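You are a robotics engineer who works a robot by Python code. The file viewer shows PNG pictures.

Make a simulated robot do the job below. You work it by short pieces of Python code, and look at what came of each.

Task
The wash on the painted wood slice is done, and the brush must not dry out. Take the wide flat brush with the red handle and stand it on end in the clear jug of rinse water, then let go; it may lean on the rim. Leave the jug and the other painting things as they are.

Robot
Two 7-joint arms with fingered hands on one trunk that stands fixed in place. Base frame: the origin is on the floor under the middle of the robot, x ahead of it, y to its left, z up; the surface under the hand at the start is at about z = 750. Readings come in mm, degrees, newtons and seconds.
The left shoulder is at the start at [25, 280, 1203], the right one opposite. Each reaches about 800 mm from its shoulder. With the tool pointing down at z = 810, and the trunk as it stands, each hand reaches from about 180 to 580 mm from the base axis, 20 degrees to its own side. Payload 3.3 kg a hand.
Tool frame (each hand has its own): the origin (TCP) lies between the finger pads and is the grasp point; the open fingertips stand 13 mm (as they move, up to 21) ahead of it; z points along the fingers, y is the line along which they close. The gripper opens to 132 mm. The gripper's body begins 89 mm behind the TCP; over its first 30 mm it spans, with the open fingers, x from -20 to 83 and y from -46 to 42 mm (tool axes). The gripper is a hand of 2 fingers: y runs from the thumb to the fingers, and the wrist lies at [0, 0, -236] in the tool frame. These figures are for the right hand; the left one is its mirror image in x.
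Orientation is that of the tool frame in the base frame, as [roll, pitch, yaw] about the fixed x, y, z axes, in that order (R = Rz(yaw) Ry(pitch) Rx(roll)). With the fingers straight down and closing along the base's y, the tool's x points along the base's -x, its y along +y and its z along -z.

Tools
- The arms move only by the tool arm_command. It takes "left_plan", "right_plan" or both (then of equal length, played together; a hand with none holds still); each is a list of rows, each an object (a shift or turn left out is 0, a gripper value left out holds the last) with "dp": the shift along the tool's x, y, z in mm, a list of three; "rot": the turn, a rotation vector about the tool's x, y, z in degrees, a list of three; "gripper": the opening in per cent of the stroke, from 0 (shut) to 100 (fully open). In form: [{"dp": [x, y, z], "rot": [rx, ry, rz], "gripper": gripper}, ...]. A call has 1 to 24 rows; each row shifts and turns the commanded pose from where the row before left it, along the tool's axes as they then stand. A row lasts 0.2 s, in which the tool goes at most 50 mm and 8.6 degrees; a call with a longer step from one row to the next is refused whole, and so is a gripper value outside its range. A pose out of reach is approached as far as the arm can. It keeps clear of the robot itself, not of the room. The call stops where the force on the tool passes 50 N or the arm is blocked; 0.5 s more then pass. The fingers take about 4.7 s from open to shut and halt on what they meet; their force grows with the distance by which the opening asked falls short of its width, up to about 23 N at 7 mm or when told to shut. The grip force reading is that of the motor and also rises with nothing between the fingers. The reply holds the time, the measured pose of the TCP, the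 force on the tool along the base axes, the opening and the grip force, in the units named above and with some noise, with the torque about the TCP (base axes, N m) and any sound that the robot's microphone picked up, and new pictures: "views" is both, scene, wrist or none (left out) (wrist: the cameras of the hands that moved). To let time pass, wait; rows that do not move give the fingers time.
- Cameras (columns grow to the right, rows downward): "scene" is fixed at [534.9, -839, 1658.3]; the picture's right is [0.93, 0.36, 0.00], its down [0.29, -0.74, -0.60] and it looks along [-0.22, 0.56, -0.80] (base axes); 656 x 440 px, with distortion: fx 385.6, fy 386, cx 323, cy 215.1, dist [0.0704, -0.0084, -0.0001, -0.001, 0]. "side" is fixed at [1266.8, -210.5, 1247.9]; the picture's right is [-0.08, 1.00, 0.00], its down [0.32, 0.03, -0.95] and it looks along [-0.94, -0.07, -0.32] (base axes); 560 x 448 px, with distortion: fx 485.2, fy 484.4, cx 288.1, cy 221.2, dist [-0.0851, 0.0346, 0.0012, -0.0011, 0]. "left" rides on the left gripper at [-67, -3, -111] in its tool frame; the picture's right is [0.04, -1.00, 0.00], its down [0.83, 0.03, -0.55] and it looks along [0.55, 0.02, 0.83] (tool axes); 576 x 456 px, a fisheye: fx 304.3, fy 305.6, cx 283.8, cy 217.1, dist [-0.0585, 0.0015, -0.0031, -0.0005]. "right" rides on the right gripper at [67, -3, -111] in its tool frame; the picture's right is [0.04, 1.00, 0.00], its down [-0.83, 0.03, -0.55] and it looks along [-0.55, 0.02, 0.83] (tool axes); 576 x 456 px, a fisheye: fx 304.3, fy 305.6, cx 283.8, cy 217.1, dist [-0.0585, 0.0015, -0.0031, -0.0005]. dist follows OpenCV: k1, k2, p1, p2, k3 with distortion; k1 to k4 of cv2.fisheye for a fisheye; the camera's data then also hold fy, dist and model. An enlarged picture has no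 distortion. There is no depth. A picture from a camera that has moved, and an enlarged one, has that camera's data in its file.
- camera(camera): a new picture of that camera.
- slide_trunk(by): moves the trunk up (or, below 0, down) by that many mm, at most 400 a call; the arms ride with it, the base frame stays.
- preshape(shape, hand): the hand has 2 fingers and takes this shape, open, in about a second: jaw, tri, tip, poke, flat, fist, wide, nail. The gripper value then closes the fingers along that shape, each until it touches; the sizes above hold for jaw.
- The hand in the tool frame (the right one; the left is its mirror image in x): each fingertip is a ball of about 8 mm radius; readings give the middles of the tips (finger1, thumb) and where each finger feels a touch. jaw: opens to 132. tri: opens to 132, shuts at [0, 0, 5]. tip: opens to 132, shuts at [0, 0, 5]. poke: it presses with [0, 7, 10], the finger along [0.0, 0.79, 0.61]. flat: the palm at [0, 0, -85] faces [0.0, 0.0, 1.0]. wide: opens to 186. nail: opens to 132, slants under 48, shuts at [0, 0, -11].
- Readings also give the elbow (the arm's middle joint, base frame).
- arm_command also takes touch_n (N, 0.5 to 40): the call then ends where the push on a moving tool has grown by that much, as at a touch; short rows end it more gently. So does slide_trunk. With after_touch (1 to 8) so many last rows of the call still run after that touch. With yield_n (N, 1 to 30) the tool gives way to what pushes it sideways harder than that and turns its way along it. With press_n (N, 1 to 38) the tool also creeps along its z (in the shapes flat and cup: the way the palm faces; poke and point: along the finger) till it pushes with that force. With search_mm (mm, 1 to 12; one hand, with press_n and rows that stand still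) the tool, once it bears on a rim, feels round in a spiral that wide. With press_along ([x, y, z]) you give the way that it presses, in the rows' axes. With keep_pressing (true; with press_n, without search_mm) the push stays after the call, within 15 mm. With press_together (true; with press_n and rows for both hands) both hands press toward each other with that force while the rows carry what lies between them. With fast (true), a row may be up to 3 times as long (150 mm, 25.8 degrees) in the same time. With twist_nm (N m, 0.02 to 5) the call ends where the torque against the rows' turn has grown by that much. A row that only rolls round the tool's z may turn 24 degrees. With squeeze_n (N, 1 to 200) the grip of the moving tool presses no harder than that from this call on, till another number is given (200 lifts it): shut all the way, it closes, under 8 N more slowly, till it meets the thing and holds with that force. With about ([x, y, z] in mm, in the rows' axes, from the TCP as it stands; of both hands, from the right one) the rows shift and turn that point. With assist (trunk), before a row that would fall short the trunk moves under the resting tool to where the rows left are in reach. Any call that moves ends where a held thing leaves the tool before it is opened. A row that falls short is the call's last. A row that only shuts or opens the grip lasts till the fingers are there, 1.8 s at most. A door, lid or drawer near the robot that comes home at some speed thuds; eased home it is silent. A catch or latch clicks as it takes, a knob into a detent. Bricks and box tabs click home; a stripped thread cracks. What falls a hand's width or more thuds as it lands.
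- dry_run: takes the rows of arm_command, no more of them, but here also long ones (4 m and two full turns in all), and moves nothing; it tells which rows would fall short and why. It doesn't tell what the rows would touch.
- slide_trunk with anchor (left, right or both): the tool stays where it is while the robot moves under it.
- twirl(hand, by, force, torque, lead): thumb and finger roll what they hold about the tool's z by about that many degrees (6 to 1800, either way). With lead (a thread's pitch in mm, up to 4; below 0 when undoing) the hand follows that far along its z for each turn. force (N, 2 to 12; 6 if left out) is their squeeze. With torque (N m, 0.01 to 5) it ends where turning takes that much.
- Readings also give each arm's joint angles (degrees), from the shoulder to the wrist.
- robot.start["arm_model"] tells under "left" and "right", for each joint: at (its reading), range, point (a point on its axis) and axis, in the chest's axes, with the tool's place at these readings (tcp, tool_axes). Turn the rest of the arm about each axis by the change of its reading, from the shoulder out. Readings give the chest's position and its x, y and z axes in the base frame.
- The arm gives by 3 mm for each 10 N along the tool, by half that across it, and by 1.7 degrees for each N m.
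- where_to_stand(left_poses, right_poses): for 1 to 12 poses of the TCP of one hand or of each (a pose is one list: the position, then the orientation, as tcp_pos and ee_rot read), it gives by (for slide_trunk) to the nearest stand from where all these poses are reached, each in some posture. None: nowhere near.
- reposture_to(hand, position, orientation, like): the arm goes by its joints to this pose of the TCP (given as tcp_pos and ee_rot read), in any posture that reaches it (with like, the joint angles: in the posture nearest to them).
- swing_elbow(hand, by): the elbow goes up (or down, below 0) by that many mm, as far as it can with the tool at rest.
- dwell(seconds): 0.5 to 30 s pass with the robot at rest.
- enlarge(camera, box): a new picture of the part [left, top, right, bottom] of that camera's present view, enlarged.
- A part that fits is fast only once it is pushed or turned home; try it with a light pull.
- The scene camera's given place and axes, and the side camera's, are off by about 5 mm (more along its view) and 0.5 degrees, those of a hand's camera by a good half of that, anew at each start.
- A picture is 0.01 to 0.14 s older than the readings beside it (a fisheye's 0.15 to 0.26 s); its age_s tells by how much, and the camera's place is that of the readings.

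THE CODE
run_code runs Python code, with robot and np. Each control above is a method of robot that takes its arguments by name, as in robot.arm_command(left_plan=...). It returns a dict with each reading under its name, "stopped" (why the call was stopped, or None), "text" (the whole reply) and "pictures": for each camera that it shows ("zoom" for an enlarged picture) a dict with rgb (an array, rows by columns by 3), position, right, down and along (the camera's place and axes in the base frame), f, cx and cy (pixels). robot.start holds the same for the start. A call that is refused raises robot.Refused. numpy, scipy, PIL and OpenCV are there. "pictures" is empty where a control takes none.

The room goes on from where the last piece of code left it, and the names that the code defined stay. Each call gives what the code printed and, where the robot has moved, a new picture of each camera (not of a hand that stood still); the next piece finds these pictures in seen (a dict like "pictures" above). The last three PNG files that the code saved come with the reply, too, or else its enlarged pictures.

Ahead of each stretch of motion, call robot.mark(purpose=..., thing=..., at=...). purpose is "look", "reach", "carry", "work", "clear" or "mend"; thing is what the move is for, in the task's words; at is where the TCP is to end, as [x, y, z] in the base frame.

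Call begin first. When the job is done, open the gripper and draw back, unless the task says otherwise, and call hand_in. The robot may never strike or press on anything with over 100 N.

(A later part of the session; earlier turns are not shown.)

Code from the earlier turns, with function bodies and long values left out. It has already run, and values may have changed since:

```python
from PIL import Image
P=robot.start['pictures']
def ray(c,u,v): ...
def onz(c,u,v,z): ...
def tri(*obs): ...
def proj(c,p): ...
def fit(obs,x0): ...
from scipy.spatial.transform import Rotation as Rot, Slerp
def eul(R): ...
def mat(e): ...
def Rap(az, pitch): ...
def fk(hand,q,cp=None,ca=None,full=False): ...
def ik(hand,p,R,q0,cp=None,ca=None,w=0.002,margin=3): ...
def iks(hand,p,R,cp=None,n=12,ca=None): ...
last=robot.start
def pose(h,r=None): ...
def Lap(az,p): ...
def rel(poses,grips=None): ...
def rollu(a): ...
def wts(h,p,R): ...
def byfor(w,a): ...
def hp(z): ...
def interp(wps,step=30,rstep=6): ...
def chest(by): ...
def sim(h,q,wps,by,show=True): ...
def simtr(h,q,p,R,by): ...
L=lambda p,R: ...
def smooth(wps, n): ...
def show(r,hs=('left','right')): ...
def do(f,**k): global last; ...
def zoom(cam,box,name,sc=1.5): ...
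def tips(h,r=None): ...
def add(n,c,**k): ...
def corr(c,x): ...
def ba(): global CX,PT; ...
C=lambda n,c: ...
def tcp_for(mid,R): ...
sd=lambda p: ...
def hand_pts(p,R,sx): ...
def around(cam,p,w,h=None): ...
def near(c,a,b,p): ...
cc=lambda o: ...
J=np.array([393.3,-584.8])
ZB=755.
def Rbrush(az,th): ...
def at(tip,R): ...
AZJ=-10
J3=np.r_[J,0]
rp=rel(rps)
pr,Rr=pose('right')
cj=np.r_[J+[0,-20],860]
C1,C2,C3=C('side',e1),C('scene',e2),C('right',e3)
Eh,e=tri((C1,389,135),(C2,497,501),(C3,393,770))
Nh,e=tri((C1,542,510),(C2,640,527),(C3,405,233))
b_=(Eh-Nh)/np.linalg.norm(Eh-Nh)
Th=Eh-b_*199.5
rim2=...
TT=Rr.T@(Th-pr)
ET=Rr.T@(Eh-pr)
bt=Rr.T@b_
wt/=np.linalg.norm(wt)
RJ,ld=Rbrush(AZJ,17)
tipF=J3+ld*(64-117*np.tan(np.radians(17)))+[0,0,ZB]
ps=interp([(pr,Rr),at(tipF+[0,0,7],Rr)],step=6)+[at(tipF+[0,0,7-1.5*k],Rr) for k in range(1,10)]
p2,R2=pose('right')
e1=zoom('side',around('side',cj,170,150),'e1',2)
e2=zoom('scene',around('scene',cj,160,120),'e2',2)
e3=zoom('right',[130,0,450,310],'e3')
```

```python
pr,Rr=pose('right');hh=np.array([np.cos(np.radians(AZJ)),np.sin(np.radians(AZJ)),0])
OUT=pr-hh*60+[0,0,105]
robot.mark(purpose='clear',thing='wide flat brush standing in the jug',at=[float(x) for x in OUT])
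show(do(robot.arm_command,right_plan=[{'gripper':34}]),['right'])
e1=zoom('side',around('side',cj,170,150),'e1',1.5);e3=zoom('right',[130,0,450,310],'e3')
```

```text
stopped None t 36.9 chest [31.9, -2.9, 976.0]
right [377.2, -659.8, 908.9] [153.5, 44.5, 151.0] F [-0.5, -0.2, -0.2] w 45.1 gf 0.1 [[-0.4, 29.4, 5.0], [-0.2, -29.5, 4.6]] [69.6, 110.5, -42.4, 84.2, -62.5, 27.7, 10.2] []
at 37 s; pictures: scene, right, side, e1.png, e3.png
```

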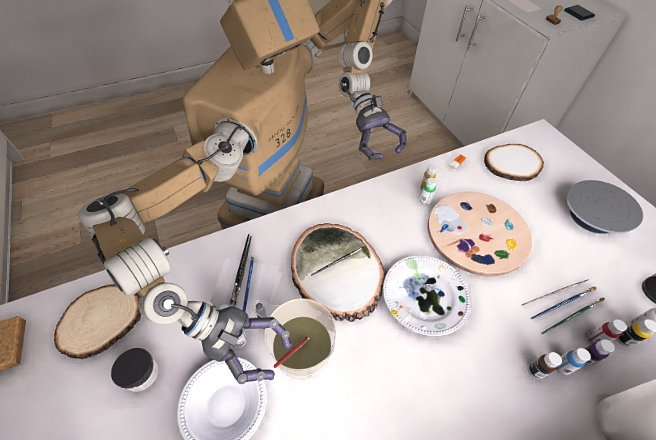

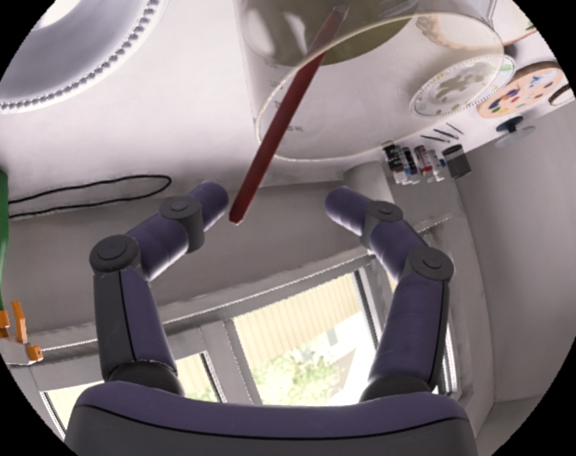

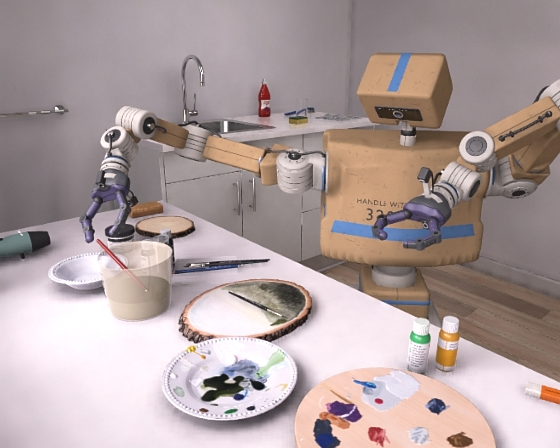

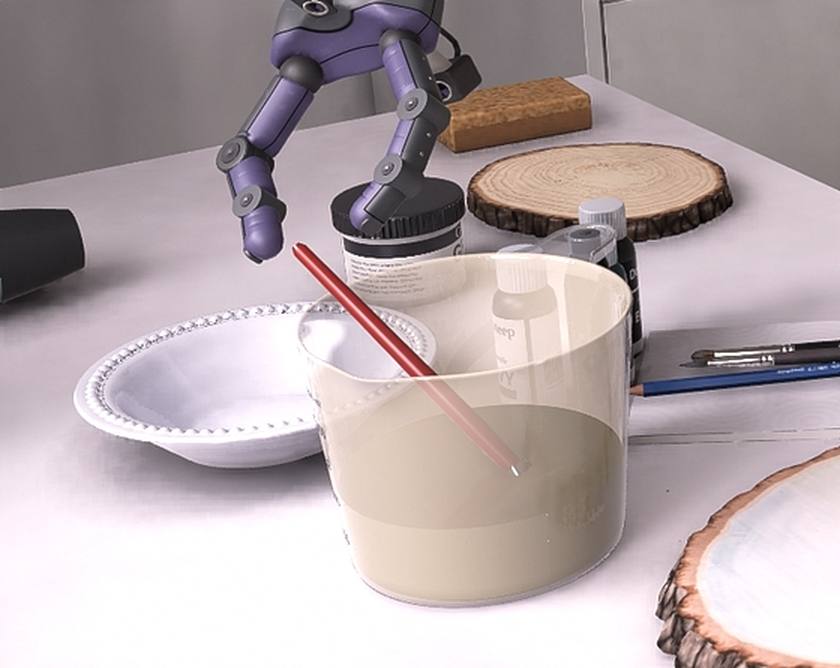

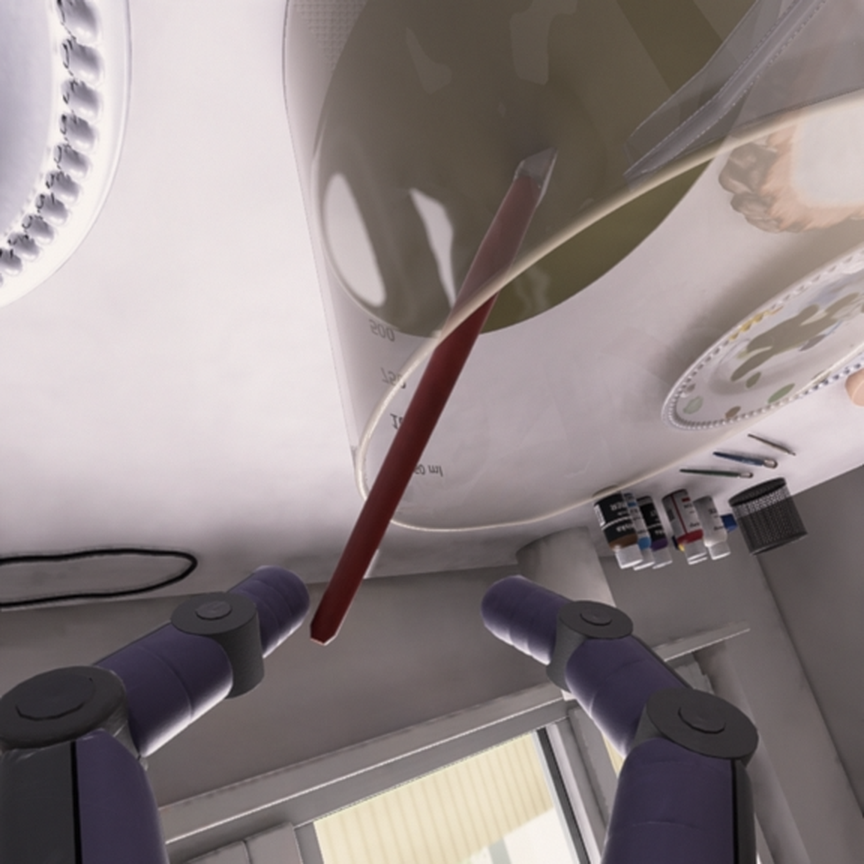

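```python
print([l for l in last['text'].split('\n') if 'sound' in l or 'heard' in l])
show(do(robot.dwell,seconds=1.0),['right'])
e1=zoom('side',around('side',cj,130,110),'e1',2);e2=zoom('scene',around('scene',cj,130,100),'e2',2);e3=zoom('right',[170,0,450,250],'e3')
```

```text
[]
stopped None t 38.0 chest [31.9, -2.9, 976.0]
right [377.2, -659.8, 908.9] [153.5, 44.5, 151.0] F [-0.6, 0.1, 0.0] w 45.3 gf 0.1 [[-0.4, 29.4, 5.0], [-0.2, -29.5, 4.6]] [69.6, 110.5, -42.4, 84.2, -62.5, 27.7, 10.2] []
at 38 s; pictures: scene, side, e1.png, e2.png, e3.png
```

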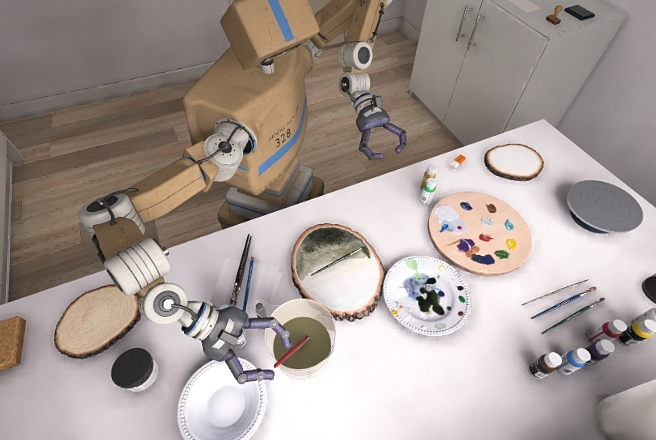

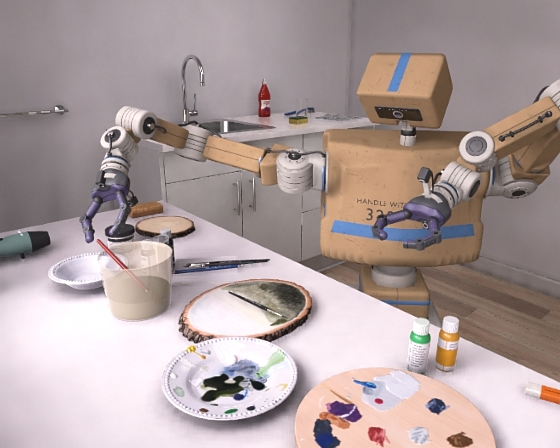

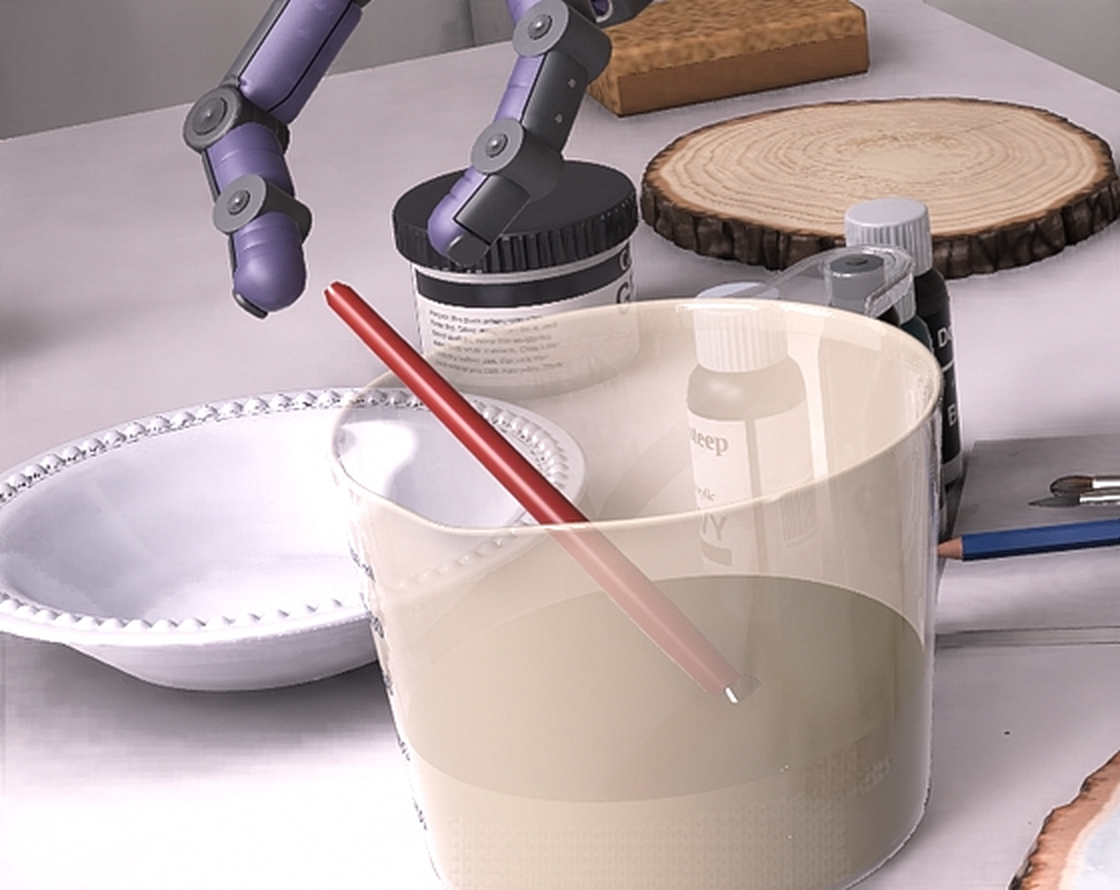

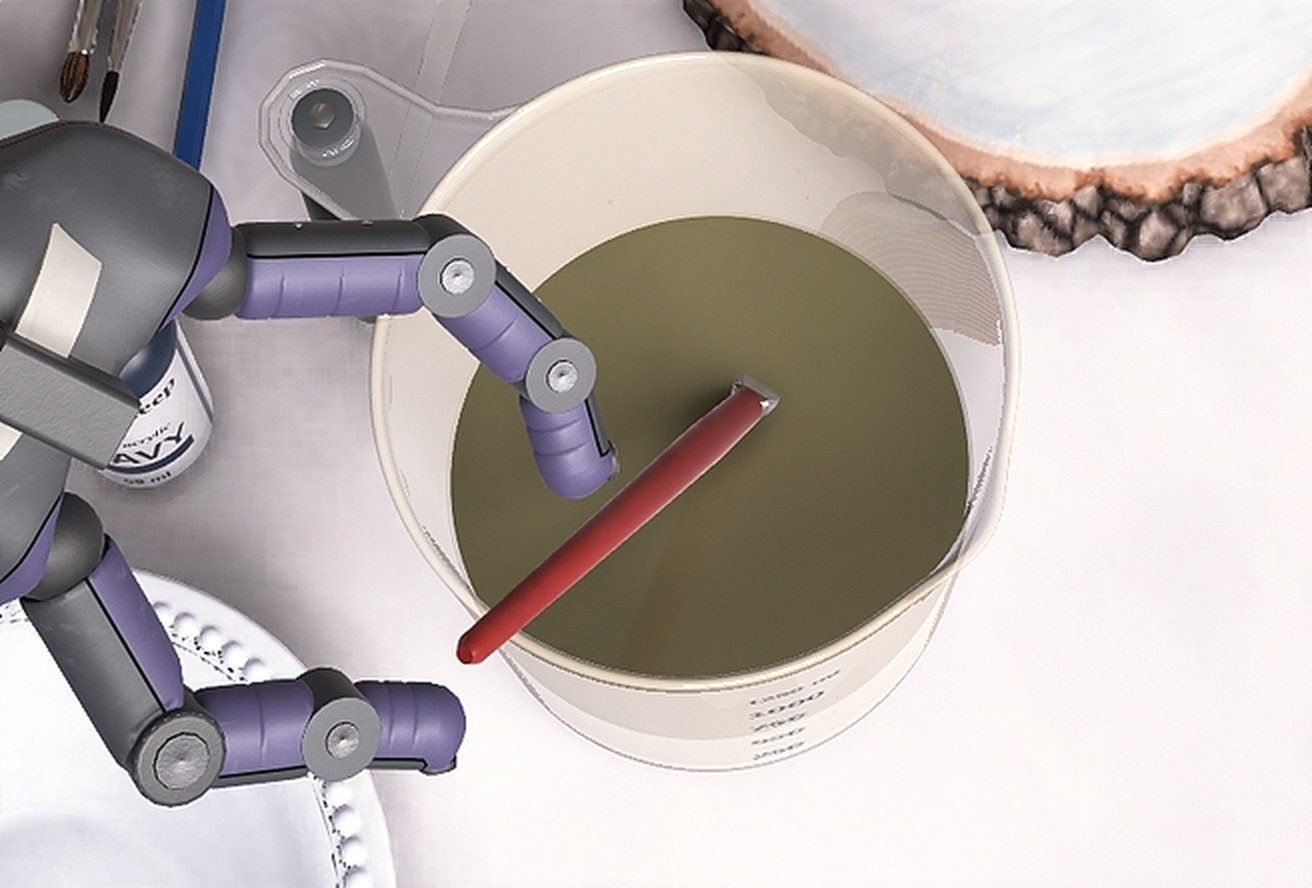

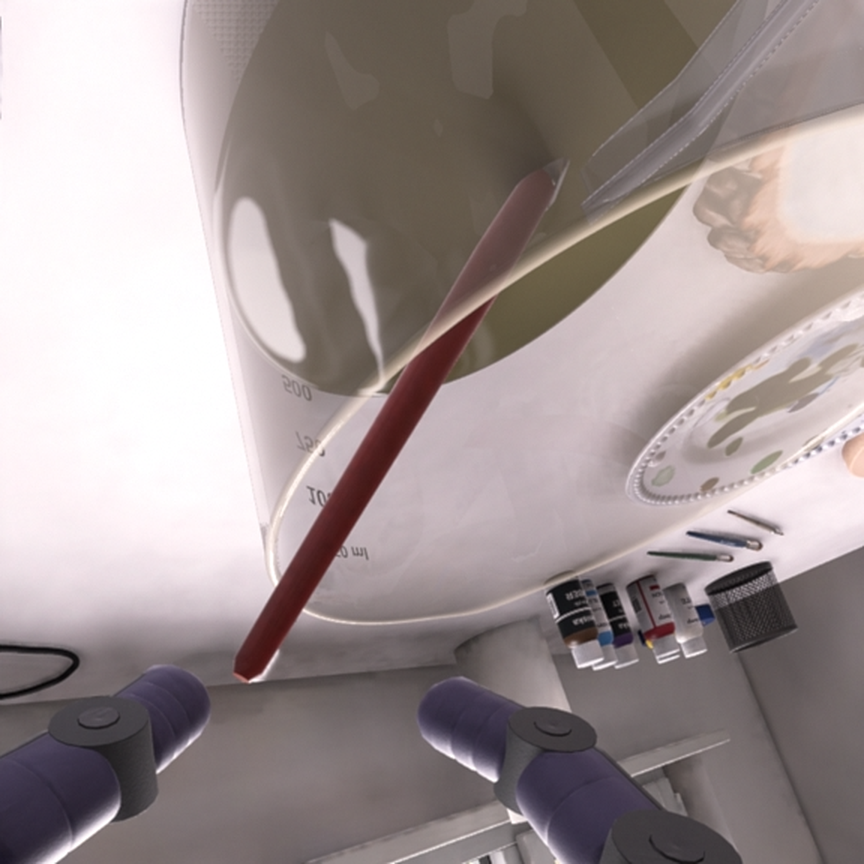

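```python
C1,C2,C3=C('side',e1),C('scene',e2),C('right',e3)
Ef,e=tri((C1,329,287),(C2,464,656),(C3,242,679));print(Ef,e)
Nf,e=tri((C1,727,683),(C2,750,402),(C3,540,182));print(Nf,e)
b_=(Ef-Nf)/np.linalg.norm(Ef-Nf);Tf=Ef-b_*199.5;print(Tf,np.linalg.norm(Tf[:2]-J),np.linalg.norm(Ef-Nf),np.degrees(np.arccos(b_[2])),tips('right'))
```

```text
[ 377.3 -671.   895.9] [0.7, 2.1, 1.7]
[ 396.  -568.8  795.5] [1.0, 2.7, 2.5]
[ 403.2 -529.8  757.2] 55.850184422732276 144.41139035333111 45.98622245635475 [[ 386.  -632.   915.3]
 [ 376.1 -687.   896.7]]
at 38 s; pictures: none, as the robot has not moved
```

```python
pr,Rr=pose('right');OUT=pr+[-55,0,120]
rp=rel(smooth([(pr,Rr),(OUT,Rr)],8),[40,45,50,55,60,65,70,70]);t=robot.dry_run(right_plan=rp)['text'];print(t)
if t.startswith('every row'):
    robot.mark(purpose='clear',thing='wide flat brush standing in the jug',at=[float(x) for x in OUT])
    show(do(robot.arm_command,right_plan=rp))
g1=zoom('side',around('side',cj,130,110),'g1',2)
a=robot.camera(camera='scene')['pictures']['scene']['rgb']
Image.fromarray(np.vstack([P['scene']['rgb'],a,np.clip(np.abs(a.astype(int)-P['scene']['rgb'])*2,0,255).astype(np.uint8)])).save('cmp.png')
```

```text
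every row is in reach
right fingertips at the last pose, as now bent (base frame): [[330.0, -631.0, 1035.0], [319.0, -688.0, 1016.0]]
stopped None t 40.0 chest [31.8, -2.7, 976.0]
left [442.8, -83.7, 933.6] [179.5, 70.3, 134.7] F [0.0, -0.4, 0.1] w 37.5 gf 0.0 [[-0.1, 27.0, -11.0], [0.7, -29.2, -10.3]] [143.4, 5.6, -114.1, 123.9, -29.3, -40.4, -108.8] []
right [321.0, -660.1, 1028.7] [153.5, 44.4, 150.9] F [-0.3, 0.2, 0.2] w 89.4 gf 0.1 [[-0.6, 54.6, 5.2], [-0.1, -54.4, 6.0]] [45.0, 124.8, -18.0, 70.8, -71.1, 47.3, 6.5] []
at 40 s; pictures: scene, right, side, g1.png, cmp.png
```

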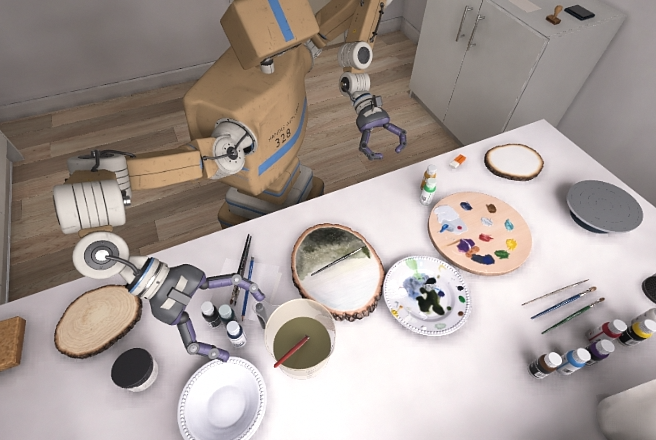

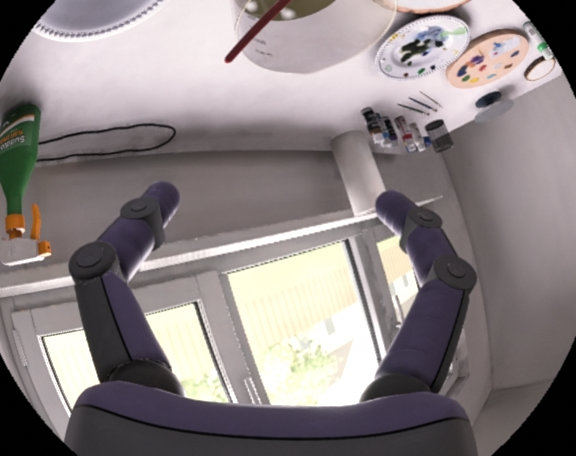

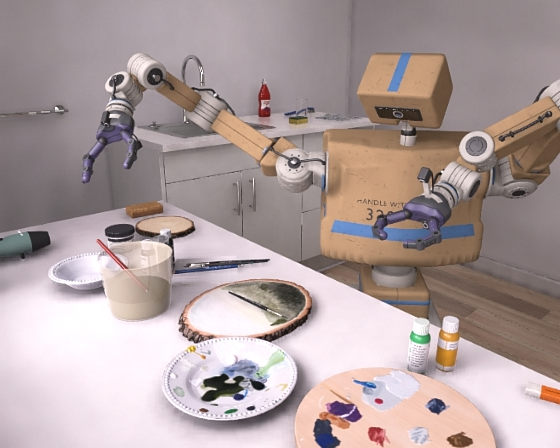

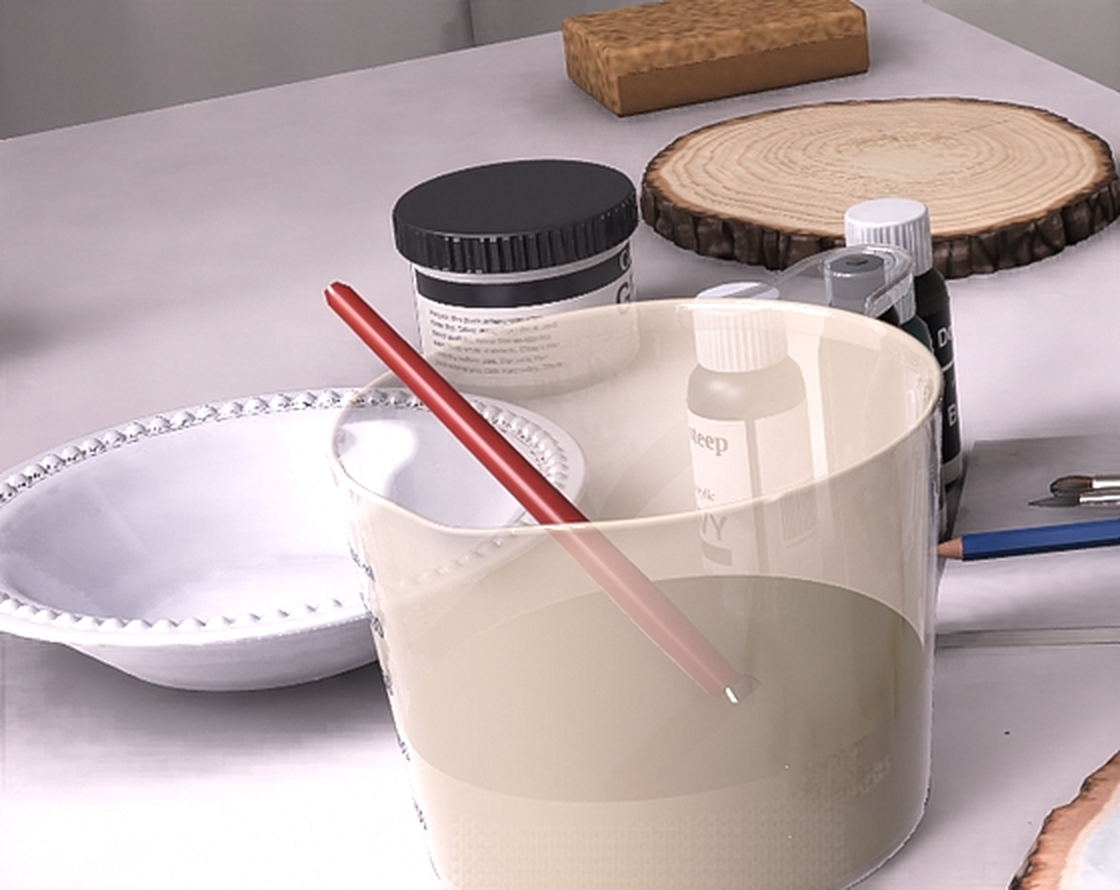

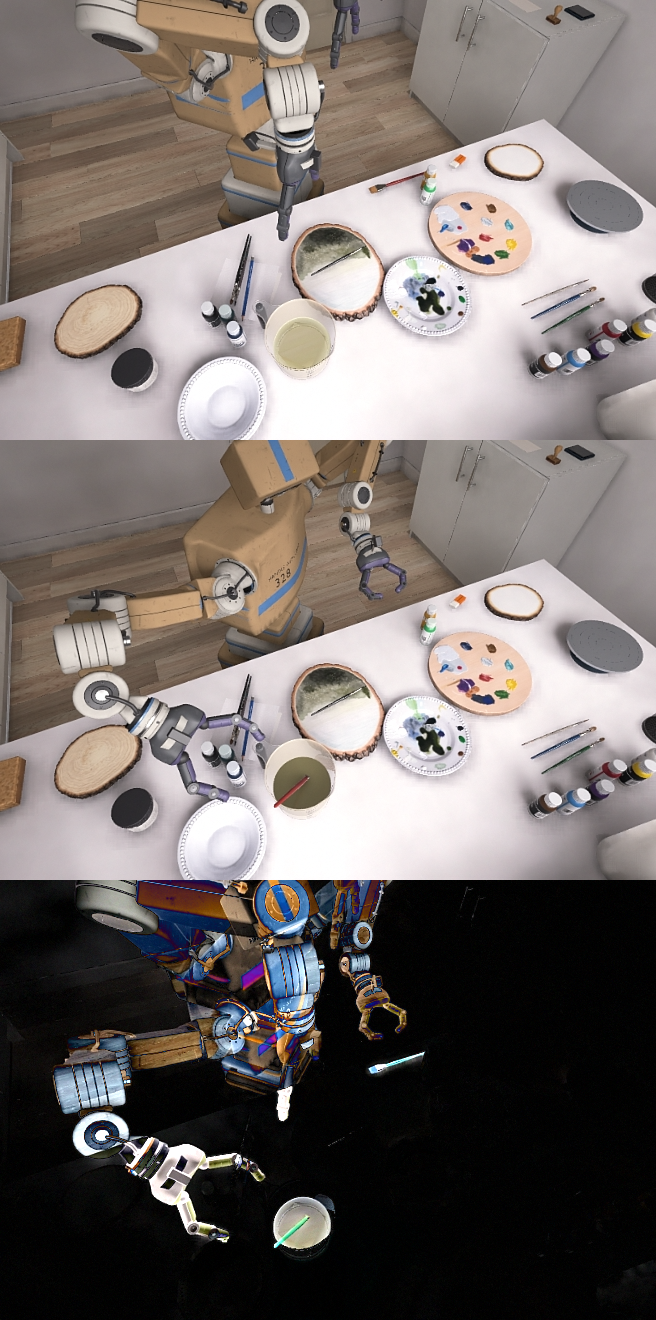

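Request:
hand_in()

```text
Handed in.
```

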